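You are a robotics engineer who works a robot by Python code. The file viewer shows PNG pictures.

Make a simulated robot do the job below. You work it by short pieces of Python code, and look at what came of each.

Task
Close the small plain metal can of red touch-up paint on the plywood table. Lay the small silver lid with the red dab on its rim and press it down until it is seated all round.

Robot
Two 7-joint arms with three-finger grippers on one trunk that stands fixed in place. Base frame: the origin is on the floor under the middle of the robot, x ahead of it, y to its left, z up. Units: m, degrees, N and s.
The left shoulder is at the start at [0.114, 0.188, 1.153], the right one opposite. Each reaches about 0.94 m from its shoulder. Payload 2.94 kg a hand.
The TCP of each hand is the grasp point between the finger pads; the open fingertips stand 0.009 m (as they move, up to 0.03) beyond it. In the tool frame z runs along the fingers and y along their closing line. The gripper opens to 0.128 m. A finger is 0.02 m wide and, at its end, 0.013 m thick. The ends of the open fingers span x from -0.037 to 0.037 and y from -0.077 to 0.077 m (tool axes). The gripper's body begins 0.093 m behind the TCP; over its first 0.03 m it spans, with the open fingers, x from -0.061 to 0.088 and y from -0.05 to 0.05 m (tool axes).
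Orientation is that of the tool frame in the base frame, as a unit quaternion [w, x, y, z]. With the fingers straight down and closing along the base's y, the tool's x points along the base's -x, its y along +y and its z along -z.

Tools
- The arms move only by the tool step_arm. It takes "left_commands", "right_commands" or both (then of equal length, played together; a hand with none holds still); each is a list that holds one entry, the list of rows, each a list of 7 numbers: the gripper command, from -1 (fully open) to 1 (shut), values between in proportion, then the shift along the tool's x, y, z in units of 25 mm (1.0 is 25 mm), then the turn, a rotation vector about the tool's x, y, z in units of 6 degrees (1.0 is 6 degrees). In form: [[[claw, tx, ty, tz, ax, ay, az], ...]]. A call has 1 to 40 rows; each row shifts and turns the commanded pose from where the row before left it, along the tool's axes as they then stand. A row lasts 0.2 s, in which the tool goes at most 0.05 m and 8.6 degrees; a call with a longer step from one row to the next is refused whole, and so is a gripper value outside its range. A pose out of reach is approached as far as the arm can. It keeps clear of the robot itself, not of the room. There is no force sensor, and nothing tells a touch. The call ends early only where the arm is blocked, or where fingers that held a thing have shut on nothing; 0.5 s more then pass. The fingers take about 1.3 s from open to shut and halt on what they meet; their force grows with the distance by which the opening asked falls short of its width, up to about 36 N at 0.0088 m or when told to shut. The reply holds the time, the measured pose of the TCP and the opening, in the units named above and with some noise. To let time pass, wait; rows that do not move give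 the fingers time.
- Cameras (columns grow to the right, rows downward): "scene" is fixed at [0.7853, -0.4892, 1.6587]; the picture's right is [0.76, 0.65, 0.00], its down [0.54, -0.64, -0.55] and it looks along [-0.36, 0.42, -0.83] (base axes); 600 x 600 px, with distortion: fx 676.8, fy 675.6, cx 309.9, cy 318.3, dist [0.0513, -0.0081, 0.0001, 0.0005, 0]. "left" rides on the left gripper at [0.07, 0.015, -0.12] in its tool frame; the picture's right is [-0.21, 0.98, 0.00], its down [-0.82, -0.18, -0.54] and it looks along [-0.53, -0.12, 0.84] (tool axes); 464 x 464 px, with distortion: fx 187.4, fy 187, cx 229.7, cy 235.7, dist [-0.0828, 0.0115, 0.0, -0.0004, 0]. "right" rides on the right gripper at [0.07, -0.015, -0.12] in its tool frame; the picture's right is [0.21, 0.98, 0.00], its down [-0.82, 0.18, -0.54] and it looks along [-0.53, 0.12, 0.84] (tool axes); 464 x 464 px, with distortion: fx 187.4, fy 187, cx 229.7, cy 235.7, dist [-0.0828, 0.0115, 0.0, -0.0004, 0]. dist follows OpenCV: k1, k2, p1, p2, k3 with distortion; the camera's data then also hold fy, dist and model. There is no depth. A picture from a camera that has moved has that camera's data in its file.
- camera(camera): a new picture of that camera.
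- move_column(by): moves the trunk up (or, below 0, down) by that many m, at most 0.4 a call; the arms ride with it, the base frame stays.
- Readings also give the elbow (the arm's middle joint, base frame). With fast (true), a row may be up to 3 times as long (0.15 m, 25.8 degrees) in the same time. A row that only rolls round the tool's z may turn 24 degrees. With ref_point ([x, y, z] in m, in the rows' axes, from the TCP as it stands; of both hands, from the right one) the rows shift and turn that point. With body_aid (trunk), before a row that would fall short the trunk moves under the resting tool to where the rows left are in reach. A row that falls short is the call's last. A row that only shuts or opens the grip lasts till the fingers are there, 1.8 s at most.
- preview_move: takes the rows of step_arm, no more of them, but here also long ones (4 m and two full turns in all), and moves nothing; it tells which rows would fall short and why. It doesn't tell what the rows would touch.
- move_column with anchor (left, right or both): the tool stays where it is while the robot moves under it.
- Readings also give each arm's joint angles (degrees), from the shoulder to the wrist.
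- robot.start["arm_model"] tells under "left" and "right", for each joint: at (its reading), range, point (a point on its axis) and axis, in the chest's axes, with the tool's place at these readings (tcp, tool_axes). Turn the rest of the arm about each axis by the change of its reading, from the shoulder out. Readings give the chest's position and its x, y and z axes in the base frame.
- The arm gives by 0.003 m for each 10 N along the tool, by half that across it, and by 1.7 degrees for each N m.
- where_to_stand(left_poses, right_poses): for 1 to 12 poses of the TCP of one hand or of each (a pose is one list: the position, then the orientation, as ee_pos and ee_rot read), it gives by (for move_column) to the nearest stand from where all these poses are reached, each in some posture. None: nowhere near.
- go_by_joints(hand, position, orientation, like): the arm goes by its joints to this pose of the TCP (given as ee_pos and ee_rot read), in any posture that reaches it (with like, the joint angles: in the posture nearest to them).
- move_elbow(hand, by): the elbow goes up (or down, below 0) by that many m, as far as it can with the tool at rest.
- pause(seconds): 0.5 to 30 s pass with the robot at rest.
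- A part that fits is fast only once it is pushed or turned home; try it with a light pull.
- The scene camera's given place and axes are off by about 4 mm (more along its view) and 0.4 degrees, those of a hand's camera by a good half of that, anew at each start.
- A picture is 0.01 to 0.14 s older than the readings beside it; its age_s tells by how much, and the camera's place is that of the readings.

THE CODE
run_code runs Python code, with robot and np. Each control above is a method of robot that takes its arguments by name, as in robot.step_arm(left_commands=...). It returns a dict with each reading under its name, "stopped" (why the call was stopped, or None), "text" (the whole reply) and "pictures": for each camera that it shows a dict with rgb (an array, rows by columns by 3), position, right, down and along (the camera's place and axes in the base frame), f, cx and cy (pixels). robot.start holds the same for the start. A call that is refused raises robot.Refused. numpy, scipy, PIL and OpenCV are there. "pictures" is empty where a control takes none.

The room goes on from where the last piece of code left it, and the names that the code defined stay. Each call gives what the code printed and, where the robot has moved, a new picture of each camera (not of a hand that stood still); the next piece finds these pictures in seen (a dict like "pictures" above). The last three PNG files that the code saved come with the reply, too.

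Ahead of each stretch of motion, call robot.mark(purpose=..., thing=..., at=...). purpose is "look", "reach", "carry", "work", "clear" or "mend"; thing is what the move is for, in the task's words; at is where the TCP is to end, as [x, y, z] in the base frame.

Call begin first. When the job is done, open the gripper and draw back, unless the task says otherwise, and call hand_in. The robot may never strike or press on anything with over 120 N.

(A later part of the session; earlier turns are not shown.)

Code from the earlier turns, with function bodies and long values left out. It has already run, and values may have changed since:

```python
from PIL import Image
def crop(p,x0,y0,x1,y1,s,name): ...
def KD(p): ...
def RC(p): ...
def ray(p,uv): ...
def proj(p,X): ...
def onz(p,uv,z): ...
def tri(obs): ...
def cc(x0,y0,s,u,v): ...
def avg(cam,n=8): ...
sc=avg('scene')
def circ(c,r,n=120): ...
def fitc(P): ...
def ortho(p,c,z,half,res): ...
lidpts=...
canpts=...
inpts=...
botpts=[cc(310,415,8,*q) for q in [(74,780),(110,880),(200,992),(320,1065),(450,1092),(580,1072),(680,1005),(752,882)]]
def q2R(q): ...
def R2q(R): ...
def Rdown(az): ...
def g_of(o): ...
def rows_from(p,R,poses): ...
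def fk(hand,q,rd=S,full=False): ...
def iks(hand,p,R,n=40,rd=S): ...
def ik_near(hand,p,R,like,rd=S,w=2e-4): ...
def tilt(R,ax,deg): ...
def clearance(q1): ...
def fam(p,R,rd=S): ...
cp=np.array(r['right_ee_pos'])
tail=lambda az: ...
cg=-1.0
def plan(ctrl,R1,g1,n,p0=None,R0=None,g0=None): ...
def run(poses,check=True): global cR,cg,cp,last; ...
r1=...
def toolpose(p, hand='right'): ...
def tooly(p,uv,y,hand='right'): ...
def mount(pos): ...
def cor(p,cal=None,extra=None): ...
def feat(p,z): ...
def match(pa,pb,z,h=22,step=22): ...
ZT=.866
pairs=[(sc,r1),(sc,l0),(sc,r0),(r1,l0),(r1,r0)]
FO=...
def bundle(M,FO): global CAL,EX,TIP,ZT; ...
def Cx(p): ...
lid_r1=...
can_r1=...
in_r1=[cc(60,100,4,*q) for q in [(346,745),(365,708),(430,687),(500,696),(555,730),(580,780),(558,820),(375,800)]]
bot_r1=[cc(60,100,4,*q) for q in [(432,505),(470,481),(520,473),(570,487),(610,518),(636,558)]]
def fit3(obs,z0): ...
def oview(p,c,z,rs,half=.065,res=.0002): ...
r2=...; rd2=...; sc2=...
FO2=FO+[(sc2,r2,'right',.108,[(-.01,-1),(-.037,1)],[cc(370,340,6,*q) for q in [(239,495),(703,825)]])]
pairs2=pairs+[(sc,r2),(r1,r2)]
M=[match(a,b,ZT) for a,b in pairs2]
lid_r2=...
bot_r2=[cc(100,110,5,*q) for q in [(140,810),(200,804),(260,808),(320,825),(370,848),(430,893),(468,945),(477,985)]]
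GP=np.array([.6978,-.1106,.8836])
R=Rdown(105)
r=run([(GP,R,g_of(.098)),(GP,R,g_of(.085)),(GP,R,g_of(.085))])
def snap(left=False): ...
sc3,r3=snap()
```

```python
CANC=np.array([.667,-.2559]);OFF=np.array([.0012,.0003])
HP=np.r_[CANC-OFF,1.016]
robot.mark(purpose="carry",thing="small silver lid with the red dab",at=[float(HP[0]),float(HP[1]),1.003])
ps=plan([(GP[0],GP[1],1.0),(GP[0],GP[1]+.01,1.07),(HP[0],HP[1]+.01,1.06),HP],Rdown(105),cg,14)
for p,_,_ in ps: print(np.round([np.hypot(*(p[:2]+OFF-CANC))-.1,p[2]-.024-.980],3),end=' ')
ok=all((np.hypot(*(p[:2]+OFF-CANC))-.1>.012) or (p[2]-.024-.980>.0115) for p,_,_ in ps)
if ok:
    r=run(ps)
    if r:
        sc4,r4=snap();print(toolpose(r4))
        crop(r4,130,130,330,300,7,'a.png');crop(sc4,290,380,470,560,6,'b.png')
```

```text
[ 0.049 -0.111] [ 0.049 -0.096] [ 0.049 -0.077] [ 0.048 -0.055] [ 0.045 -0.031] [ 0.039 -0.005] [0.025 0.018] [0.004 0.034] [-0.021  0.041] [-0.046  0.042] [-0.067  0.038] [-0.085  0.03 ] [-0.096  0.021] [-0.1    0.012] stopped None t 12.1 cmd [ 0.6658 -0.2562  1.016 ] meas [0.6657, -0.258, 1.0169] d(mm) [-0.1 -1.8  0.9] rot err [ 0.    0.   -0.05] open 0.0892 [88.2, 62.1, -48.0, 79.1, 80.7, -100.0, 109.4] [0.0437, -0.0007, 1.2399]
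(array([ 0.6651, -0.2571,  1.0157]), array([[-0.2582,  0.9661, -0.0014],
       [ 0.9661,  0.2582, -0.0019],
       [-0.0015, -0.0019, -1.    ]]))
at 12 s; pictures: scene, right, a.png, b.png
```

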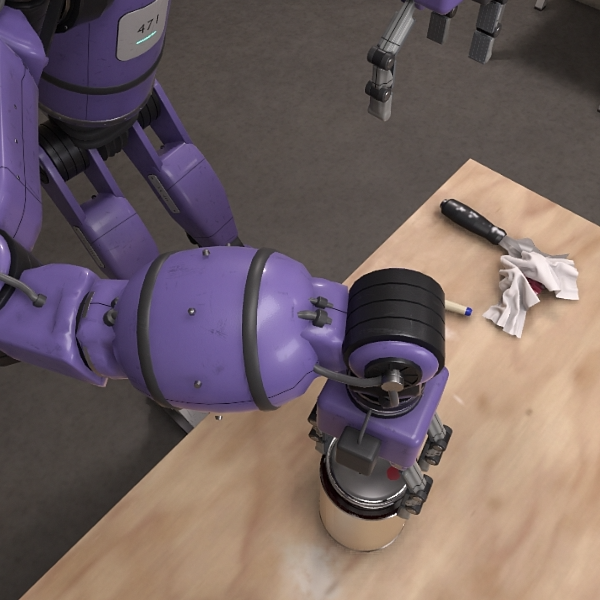

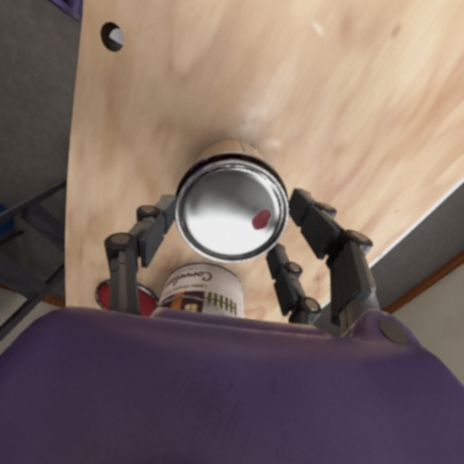

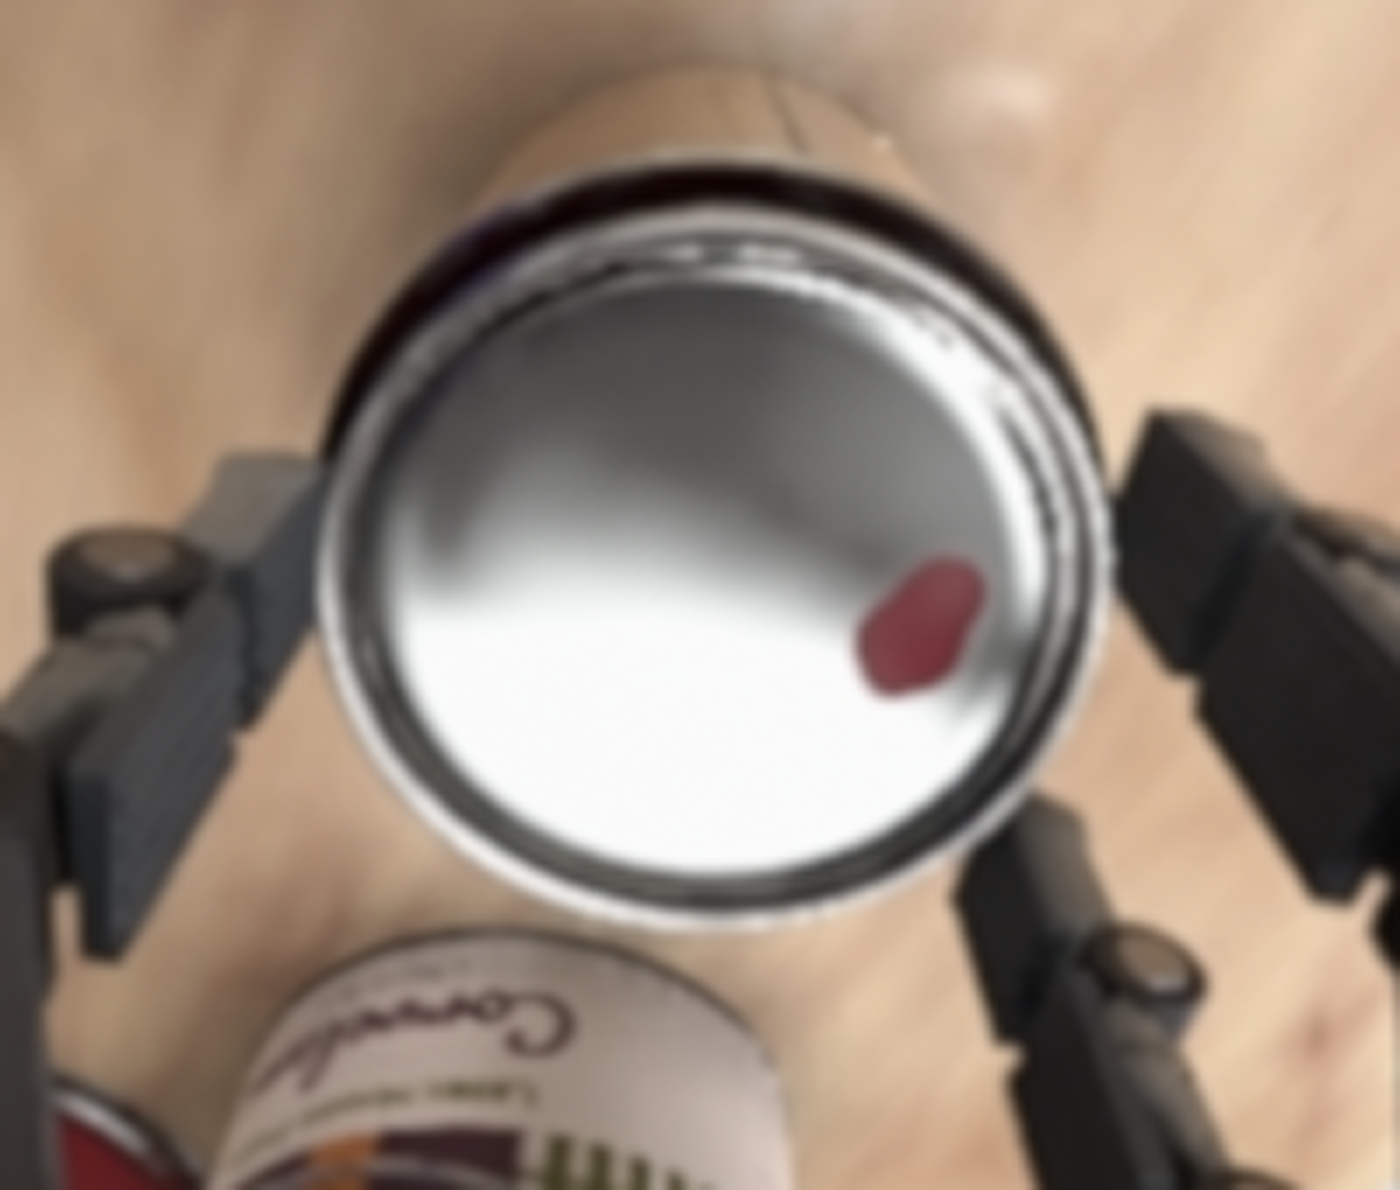

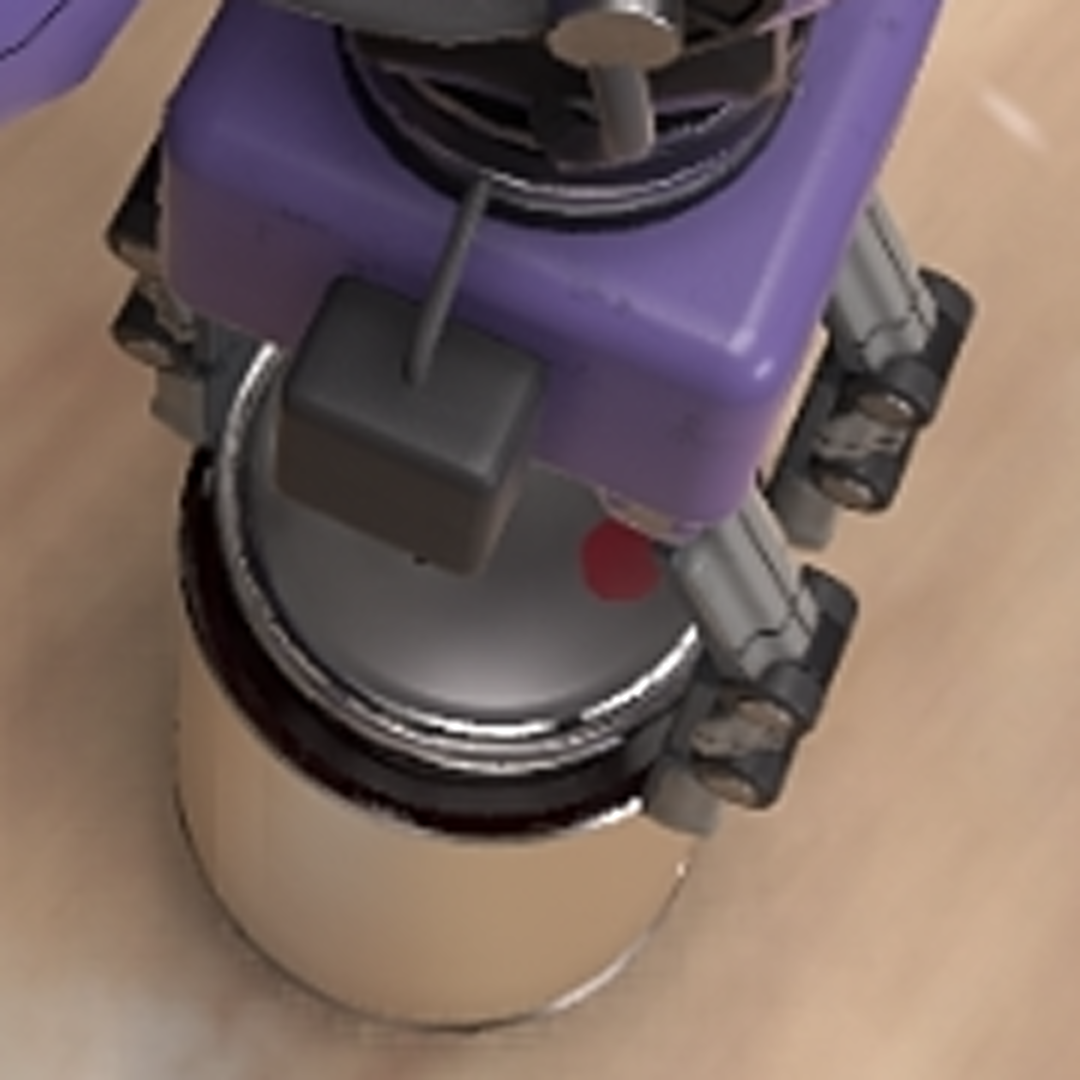

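```python
pairs3=pairs2+[(sc,r4),(r1,r4)]
M=M+[match(a,b,ZT) for a,b in pairs3[-2:]];bundle(M,FO2);print(EX[id(r4)])
lid_r4=[cc(130,130,7,*q) for q in [(725,206),(900,245),(1040,360),(1113,555),(1055,745),(905,880),(710,932),(510,880),(365,745),(316,578),(380,380),(535,252)]]
lid_s4=[cc(290,380,6,*q) for q in [(258,350),(216,470),(228,570),(290,680),(390,752),(500,776),(590,760),(640,728)]]
can_r4=[cc(130,130,7,*q) for q in [(325,440),(370,322),(450,230),(570,170),(720,145),(860,168),(970,230),(1050,320),(1098,440)]]
can_s4=[cc(290,380,6,*q) for q in [(190,460),(178,530),(200,630),(275,750),(380,818),(490,844),(600,826)]]
L4=fit3([(sc4,lid_s4),(r4,lid_r4)],.997);C4=fit3([(sc,canpts),(sc4,can_s4),(r4,can_r4)],.978)
print('lid',L4,'can',C4,fit3([(sc,canpts),(r1,can_r1),(r4,can_r4)],.978))
L4=L4[0];C4=C4[0]
Image.fromarray(np.hstack([oview(p,L4[:2],L4[2],[L4[3]]) for p in (sc4,r4)])).save('a.png')
Image.fromarray(np.hstack([oview(p,C4[:2],C4[2],[C4[3]]) for p in (sc,r4)])).save('b.png')
```

```text
matches 49
matches 14
pair scene right 78 0.26 [0.12 0.32]
pair scene left 143 0.26 [0.11 0.28]
pair scene right 60 0.28 [0.18 0.38]
pair right left 118 0.23 [0.14 0.24]
pair right right 32 0.32 [0.22 0.8 ]
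pair scene right 22 0.35 [0.16 0.38]
pair right right 20 0.23 [0.1  0.24]
pair scene right 49 0.31 [0.14 0.38]
pair right right 14 0.3 [0.18 0.77]
fing right right 0.108 [[0.7, -0.1], [-0.5, 0.6], [-0.4, -0.7], [-0.5, 0.5], [-0.6, -0.3], [-0.7, 0.7]]
fing right right 0.128 [[0.6, -0.6], [0.5, 0.7], [-0.3, -1.0], [-1.1, 0.1], [-0.7, -0.5], [-1.3, 0.5]]
fing scene right 0.128 [[0.1, 0.0], [0.2, 0.2], [-0.0, -0.2], [0.1, 0.5]]
fing scene left 0.128 [[0.3, -0.1], [0.8, -0.5], [0.6, -0.4], [0.9, -0.6]]
fing scene right 0.108 [[0.0, -0.1], [-0.7, -0.7]]
fing scene right 0.108 [[0.4, 0.2], [-0.4, -0.5]]
{'scene': array([ 0.0005,  0.0047, -0.0015,  0.0012, -0.0025,  0.0009]), 'right': array([-0.0001, -0.0008, -0.0009,  0.0022,  0.0035,  0.0008]), 'left': array([ 0.0021, -0.0048,  0.0007,  0.0006,  0.0042,  0.0043])} ZT 0.8593118529691367 0.0007333069054111631 {0.108: np.float64(0.016937920737471163), 0.128: np.float64(0.007988965324074896)}
[ 0.0002 -0.0003 -0.0003  0.0011  0.0008  0.0003]
lid (array([ 0.6667, -0.2552,  0.9972,  0.0471]), np.float64(0.00048)) can (array([ 0.667 , -0.2563,  0.9793,  0.0521]), np.float64(0.00049)) (array([ 0.6669, -0.2562,  0.978 ,  0.0522]), np.float64(0.00049))
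at 12 s; pictures: a.png, b.png
```

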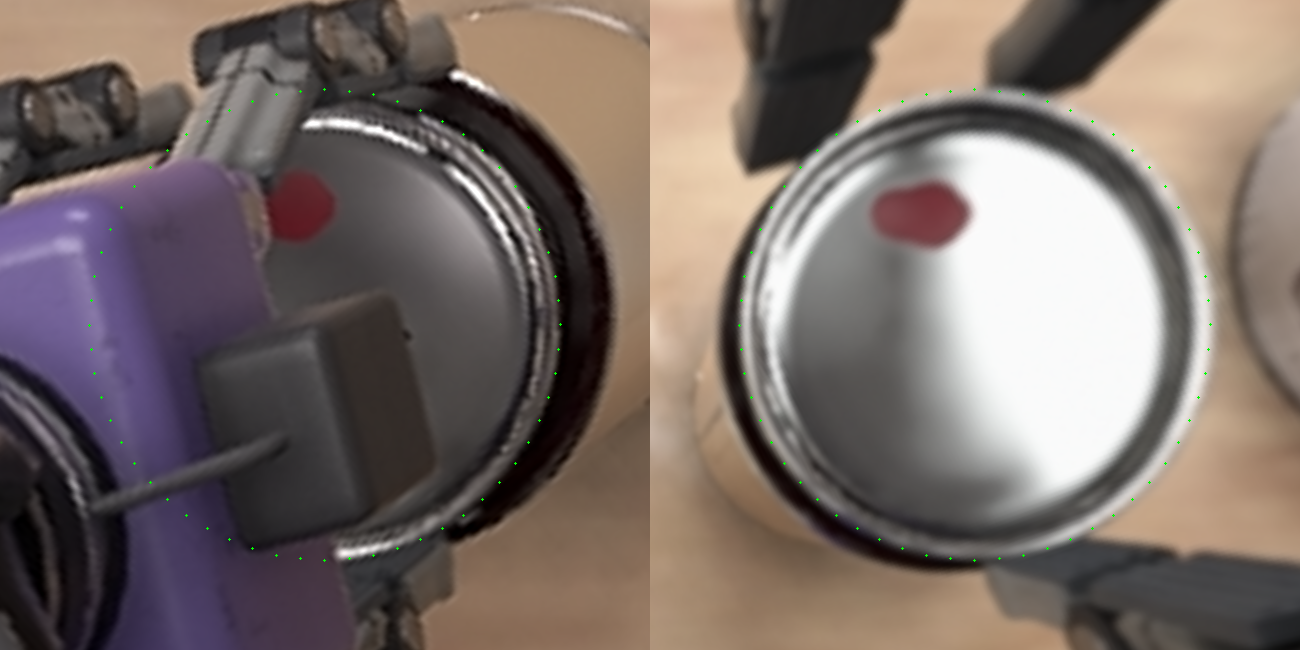

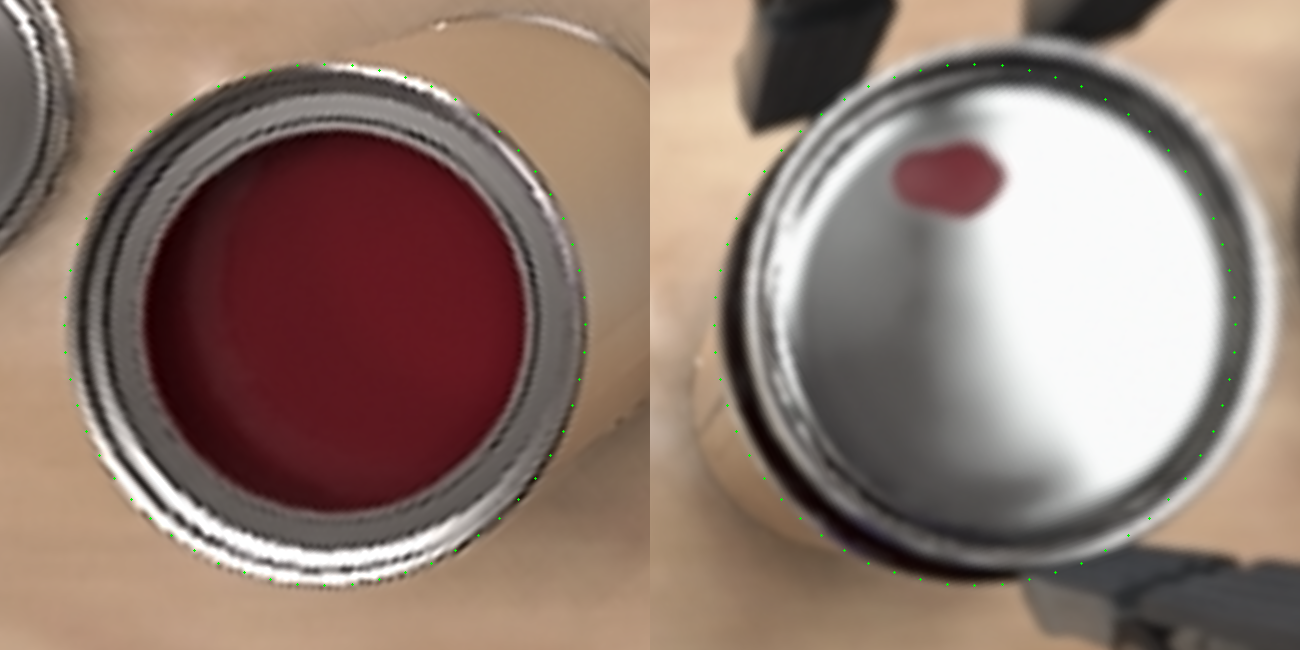

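```python
SP=np.array([HP[0]+.0002,HP[1]-.0008,1.0022])
robot.mark(purpose="carry",thing="small silver lid with the red dab",at=list(map(float,SP)))
r=run(plan([(SP[0],SP[1],1.012),SP],Rdown(105),cg,4))
sc5,r5=snap();print(toolpose(r5))
crop(r5,130,130,330,300,7,'a.png');crop(sc5,290,380,470,560,6,'b.png')
Image.fromarray(np.hstack([oview(p,(.6669,-.2562),.9835,[.047]) for p in (sc5,r5)])).save('c.png')
```

```text
stopped None t 13.0 cmd [ 0.666  -0.257   1.0022] meas [0.6654, -0.2573, 1.0051] d(mm) [-0.6 -0.3  2.9] rot err [ 0.    0.   -0.05] open 0.0892 [87.1, 61.8, -48.1, 79.1, 80.1, -98.8, 109.2] [0.0436, -0.0007, 1.24]
(array([ 0.6656, -0.2581,  1.0047]), array([[-0.2571,  0.9664,  0.0035],
       [ 0.9664,  0.2571, -0.0008],
       [-0.0017,  0.0032, -1.    ]]))
at 13 s; pictures: scene, right, a.png, b.png, c.png
```

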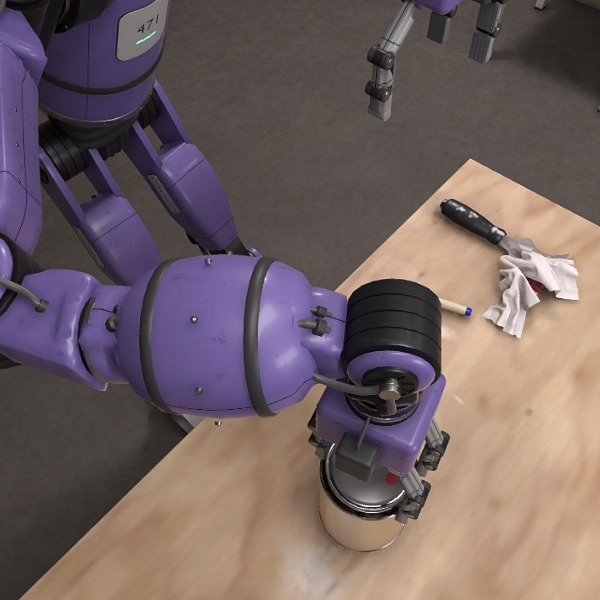

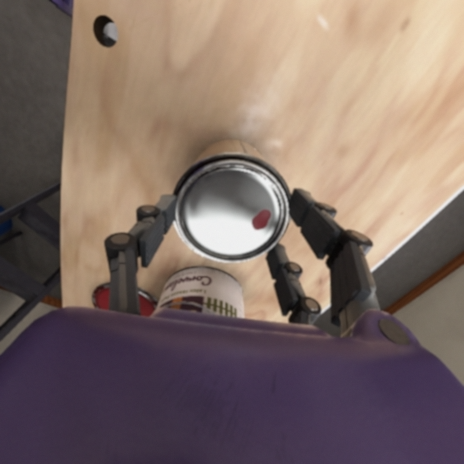

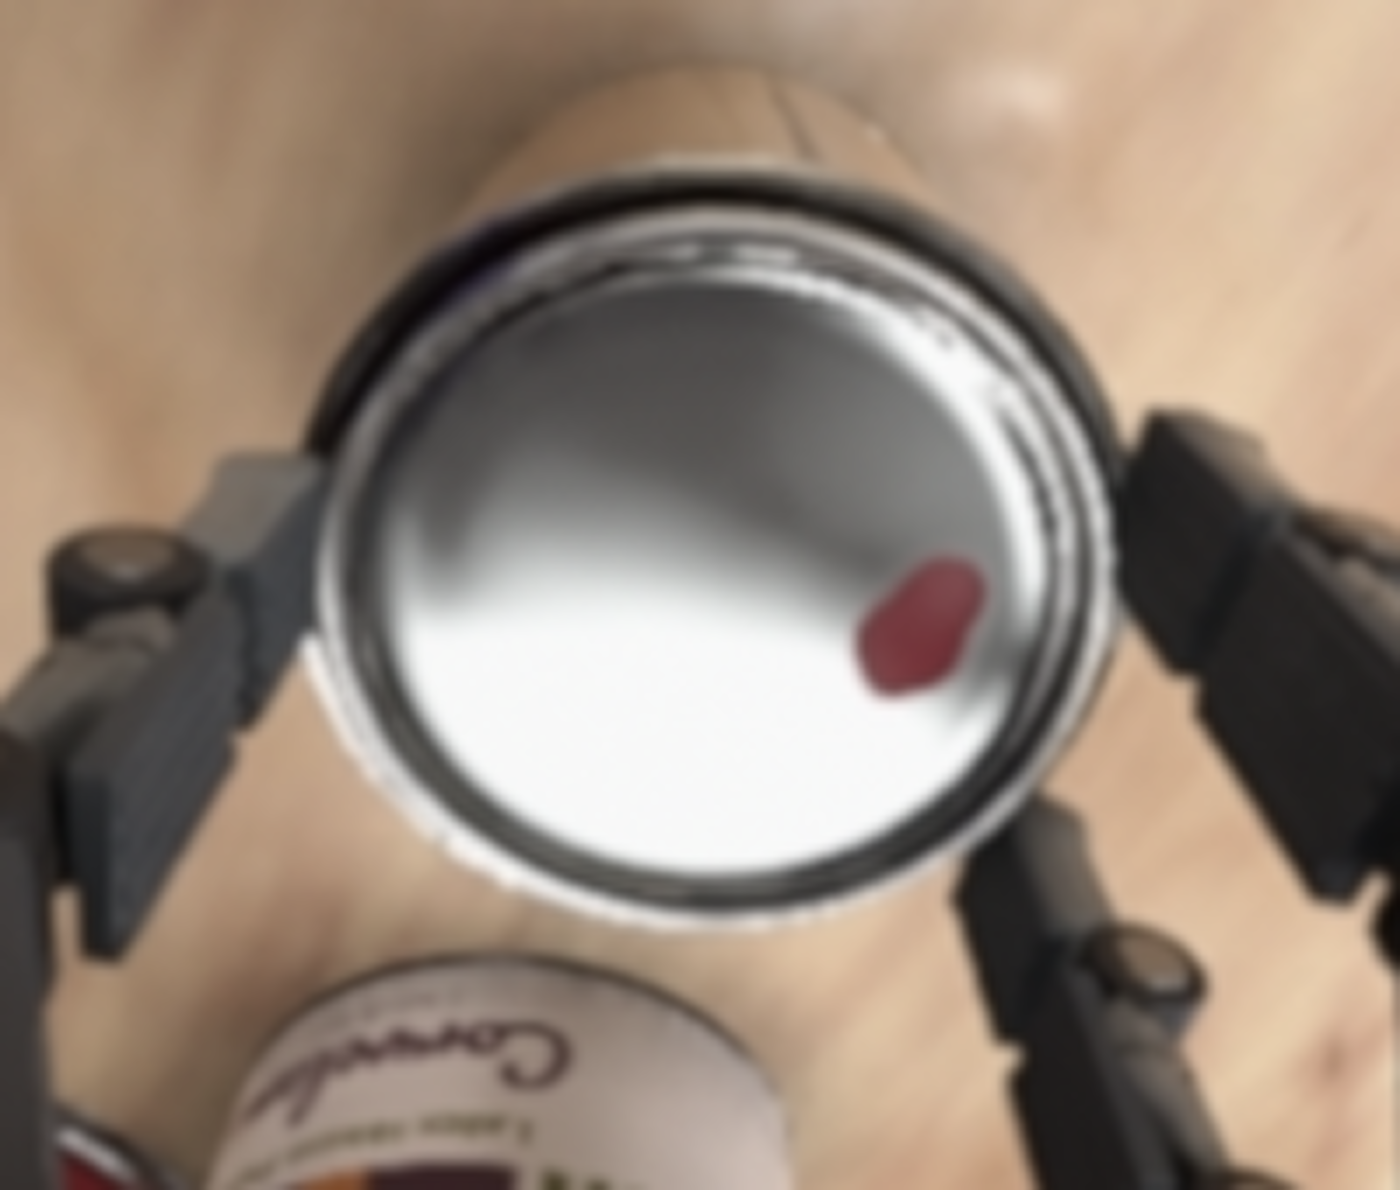

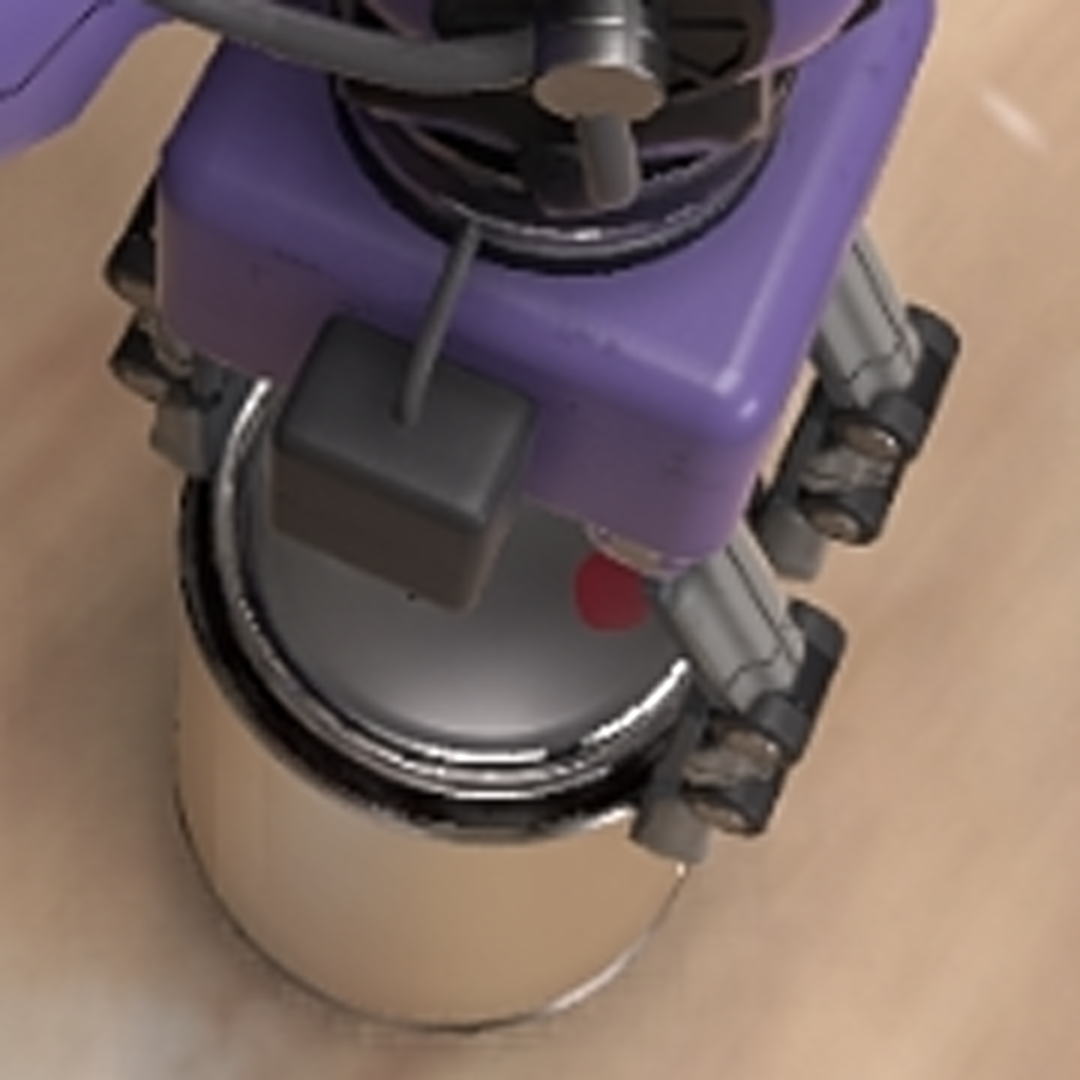

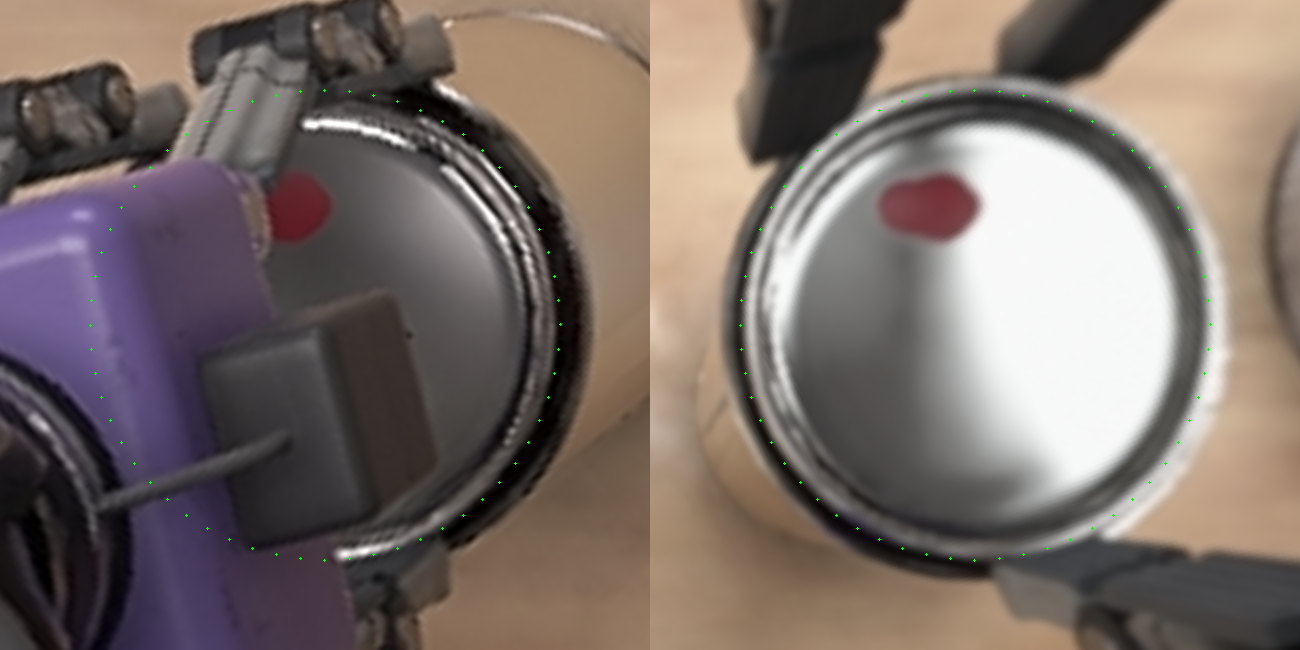

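```python
can_r5=[cc(130,130,7,*q) for q in [(305,440),(355,325),(445,232),(570,170),(720,150),(860,173),(980,238),(1070,335),(1120,450),(1118,640),(1075,740),(302,650),(370,780),(450,850)]]
lid_s5=[cc(290,380,6,*q) for q in [(254,383),(213,500),(225,600),(285,708),(385,778),(490,801),(585,784),(630,755)]]
print('lid',fit3([(sc5,lid_s5),(r5,lid_r4)],.986),'can',fit3([(sc,canpts),(r5,can_r5)],.979))
for z in [.978,.979,.980]: print(z,fitc(onz(Cx(r5),can_r5,z)))
for z in [.985,.986,.987]: print(z,fitc(onz(Cx(r5),lid_r4,z)))
```

```text
lid (array([ 0.6671, -0.2565,  0.987 ,  0.0468]), np.float64(0.00045)) can (array([ 0.6669, -0.257 ,  0.9804,  0.0521]), np.float64(0.00045))
0.978 (array([ 0.6673, -0.2581,  0.0528]), np.float64(0.0003492264084739311))
0.979 (array([ 0.6671, -0.2577,  0.0524]), np.float64(0.0003468169505778924))
0.98 (array([ 0.6669, -0.2572,  0.0521]), np.float64(0.0003444080421152609))
0.985 (array([ 0.6676, -0.2573,  0.0475]), np.float64(0.0003762060911131578))
0.986 (array([ 0.6673, -0.2568,  0.0472]), np.float64(0.00037350539022000377))
0.987 (array([ 0.6671, -0.2564,  0.0468]), np.float64(0.00037080472282607094))
at 13 s; pictures: none, as the robot has not moved
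```

```python
R=Rdown(105);TY=R.apply([0,1,0]);TX=R.apply([1,0,0])
robot.mark(purpose="clear",thing="small silver lid with the red dab",at=[float(SP[0]),float(SP[1]),1.026])
a=np.r_[SP[:2],1.0042]
r=run([(a,R,g_of(.099)),(a,R,g_of(.100)),(a,R,g_of(.100)),(np.r_[SP[:2],1.010],R,g_of(.100)),(np.r_[SP[:2],1.020],R,g_of(.100)),(np.r_[SP[:2],1.026],R,g_of(.100))])
sc6,r6=snap();print(toolpose(r6))
crop(r6,130,120,330,290,7,'a.png');crop(sc6,290,380,470,560,6,'b.png')
Image.fromarray(np.hstack([oview(p,(.6669,-.2566),.983,[.047]) for p in (sc6,r6)])).save('c.png')
```

```text
stopped None t 14.9 cmd [ 0.666 -0.257  1.026] meas [0.6662, -0.2587, 1.0265] d(mm) [ 0.2 -1.7  0.5] rot err [ 0.    0.   -0.05] open 0.1003 [88.8, 62.2, -47.3, 79.0, 80.8, -101.0, 109.3] [0.0438, -0.0007, 1.2399]
(array([ 0.6643, -0.2579,  1.0257]), array([[-0.2552,  0.9669,  0.001 ],
       [ 0.9669,  0.2552, -0.0027],
       [-0.0029,  0.0003, -1.    ]]))
at 15 s; pictures: scene, right, a.png, b.png, c.png
```

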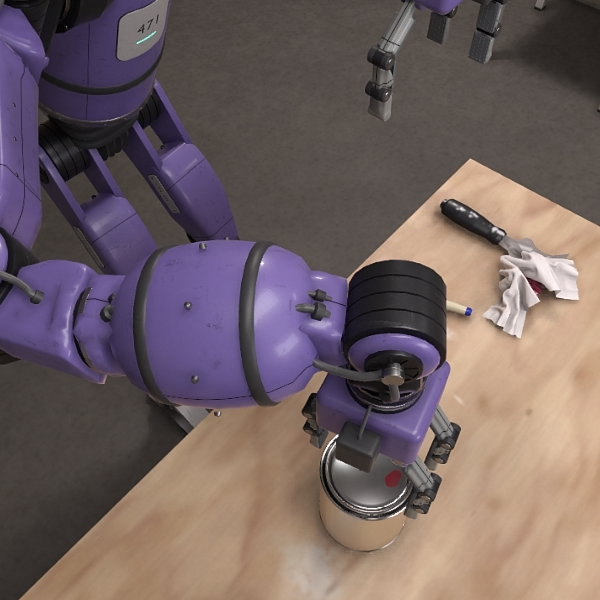

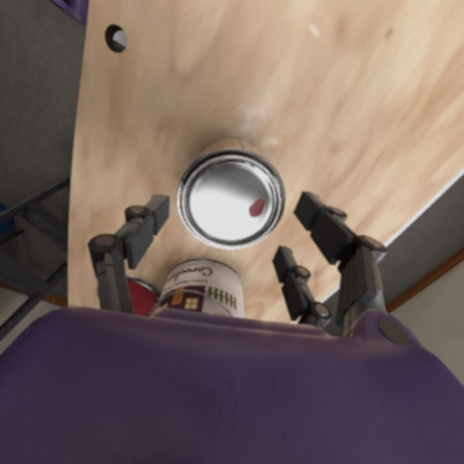

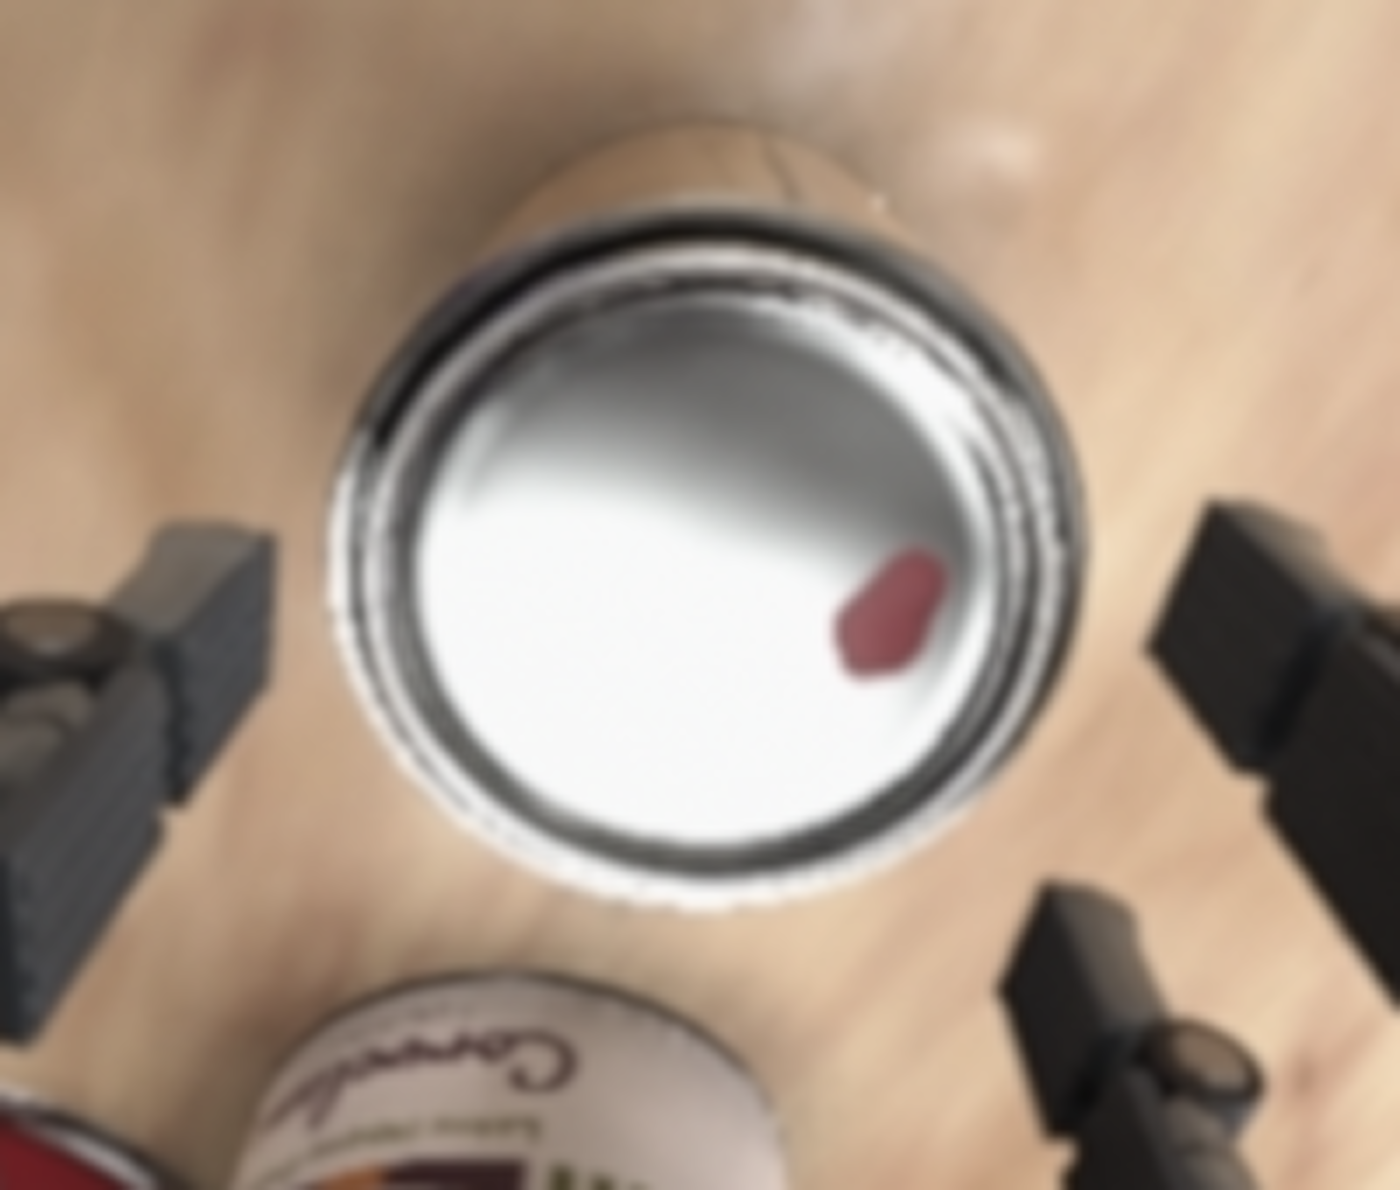

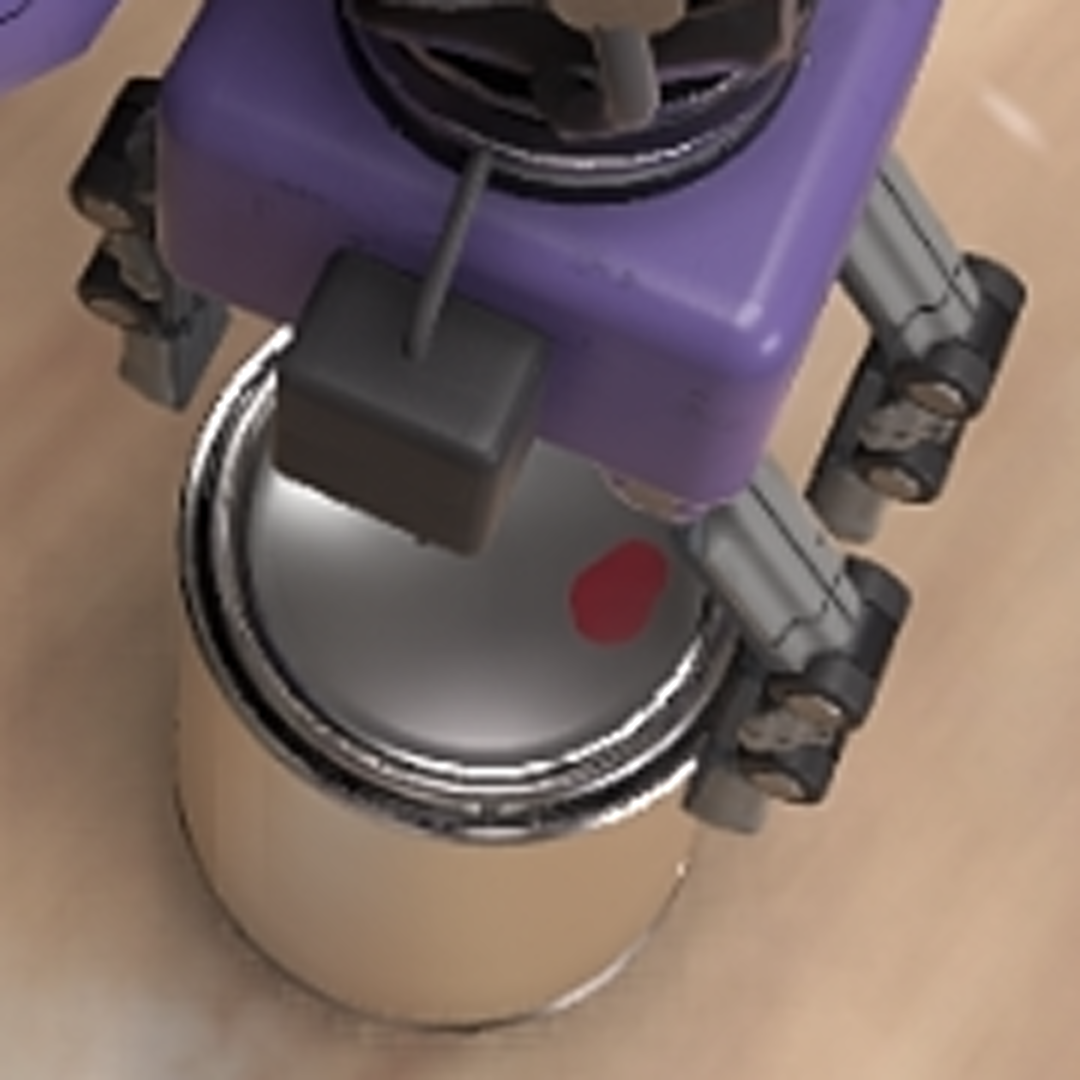

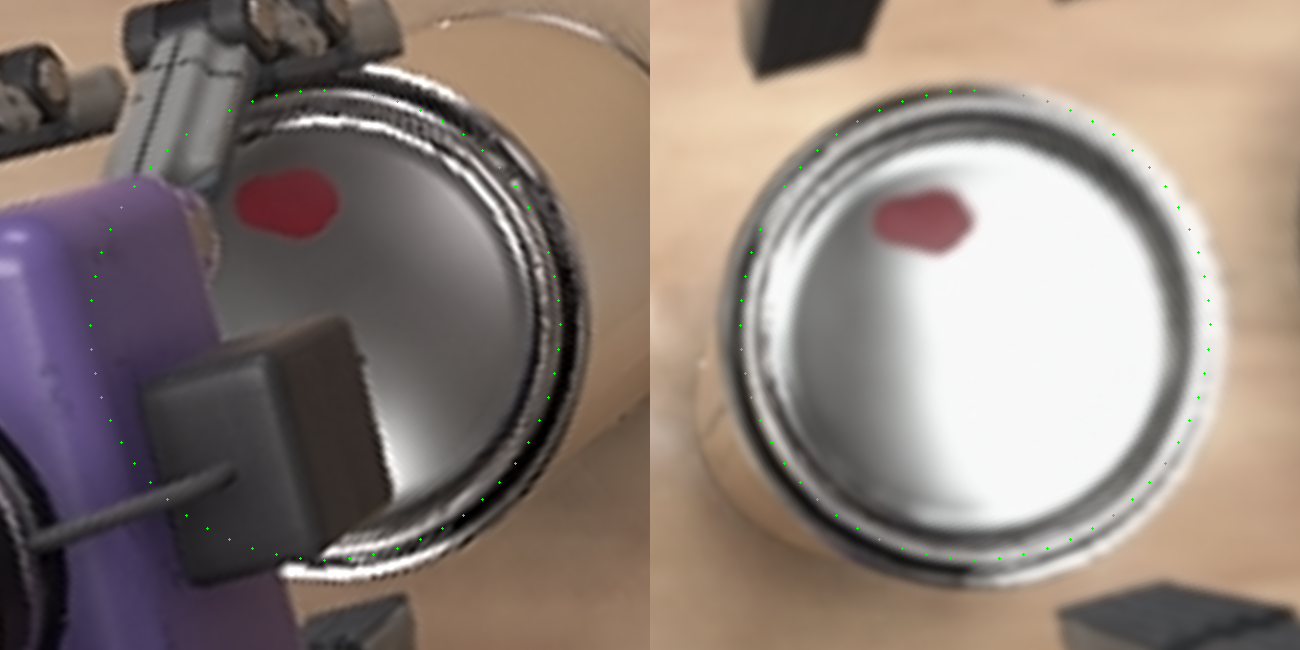

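```python
def dab(p,c,h=14):
    x0,y0=int(c[0])-h,int(c[1])-h;im=p['rgbf'][y0:y0+2*h,x0:x0+2*h]
    w=im[...,0]-(im[...,1]+im[...,2])/2;w=np.clip((w-25)/(np.percentile(w,93)-35),0,1)
    yy,xx=np.mgrid[:2*h,:2*h];return np.array([x0+(w*xx).sum()/w.sum(),y0+(w*yy).sum()/w.sum()]),round(w.sum(),1)
d6s,d6r=dab(sc6,(393,478),12),dab(r6,(257,207),12);print(d6s,d6r,tri([(Cx(sc6),d6s[0]),(Cx(r6),d6r[0])]))
PC=np.array([.6672,-.2562,0])-.0075*TY
def at(z,c=None): return np.r_[(PC if c is None else c)[:2],z]
gp=g_of(.044)
robot.mark(purpose="work",thing="small silver lid with the red dab",at=list(map(float,at(1.012))))
r=run([((at(1.026)+cp)/2,R,gp),(at(1.026),R,gp),(at(1.025),R,gp),(at(1.0235),R,gp),(at(1.022),R,gp),(at(1.018),R,gp),(at(1.0135),R,gp)])
sc7,r7=snap();print('touch',toolpose(r7)[0],dab(r7,(259,212),13))
zc=toolpose(r7)[0][2]
if r['stopped'] is None and zc<1.018:
    r=run([(at(z),R,gp) for z in [1.010,1.006,1.002,.999,.9965,.995]])
    sc8,r8=snap();print('press',toolpose(r8),dab(r8,(259,212),13))
    crop(r8,130,120,330,290,7,'a.png');crop(sc8,290,380,470,560,6,'b.png')
crop(sc7,290,380,470,560,6,'c.png')
```

```text
(array([392.4672, 478.2605]), np.float64(184.6)) (array([256.9945, 207.3513]), np.float64(160.8)) (array([ 0.69  , -0.2475,  0.9773]), [array([-0.4, -0. ]), array([ 0.4, -0. ])])
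stopped None t 16.7 cmd [ 0.66   -0.2581  1.0135] meas [0.6602, -0.2589, 1.0138] d(mm) [ 0.2 -0.8  0.3] rot err [ 0.02 -0.16 -0.21] open 0.0441 [87.0, 62.7, -47.1, 80.8, 80.5, -99.9, 110.0] [0.0437, -0.0007, 1.2399]
touch [ 0.6603 -0.259   1.0133] (array([261.7097, 217.753 ]), np.float64(102.2))
stopped None t 18.0 cmd [ 0.66   -0.2581  0.995 ] meas [0.661, -0.2586, 1.0132] d(mm) [ 1.  -0.5 18.2] rot err [ 0.04 -0.89 -0.21] open 0.0453 [86.4, 62.7, -46.8, 80.9, 79.9, -99.1, 110.0] [0.0416, 0.0003, 1.2396]
press (array([ 0.6594, -0.2574,  1.0108]), array([[-0.2556,  0.9666,  0.0161],
       [ 0.9668,  0.2557, -0.0009],
       [-0.005 ,  0.0153, -0.9999]])) (array([261.5389, 217.8618]), np.float64(113.0))
at 18 s; pictures: scene, right, a.png, b.png, c.png
```

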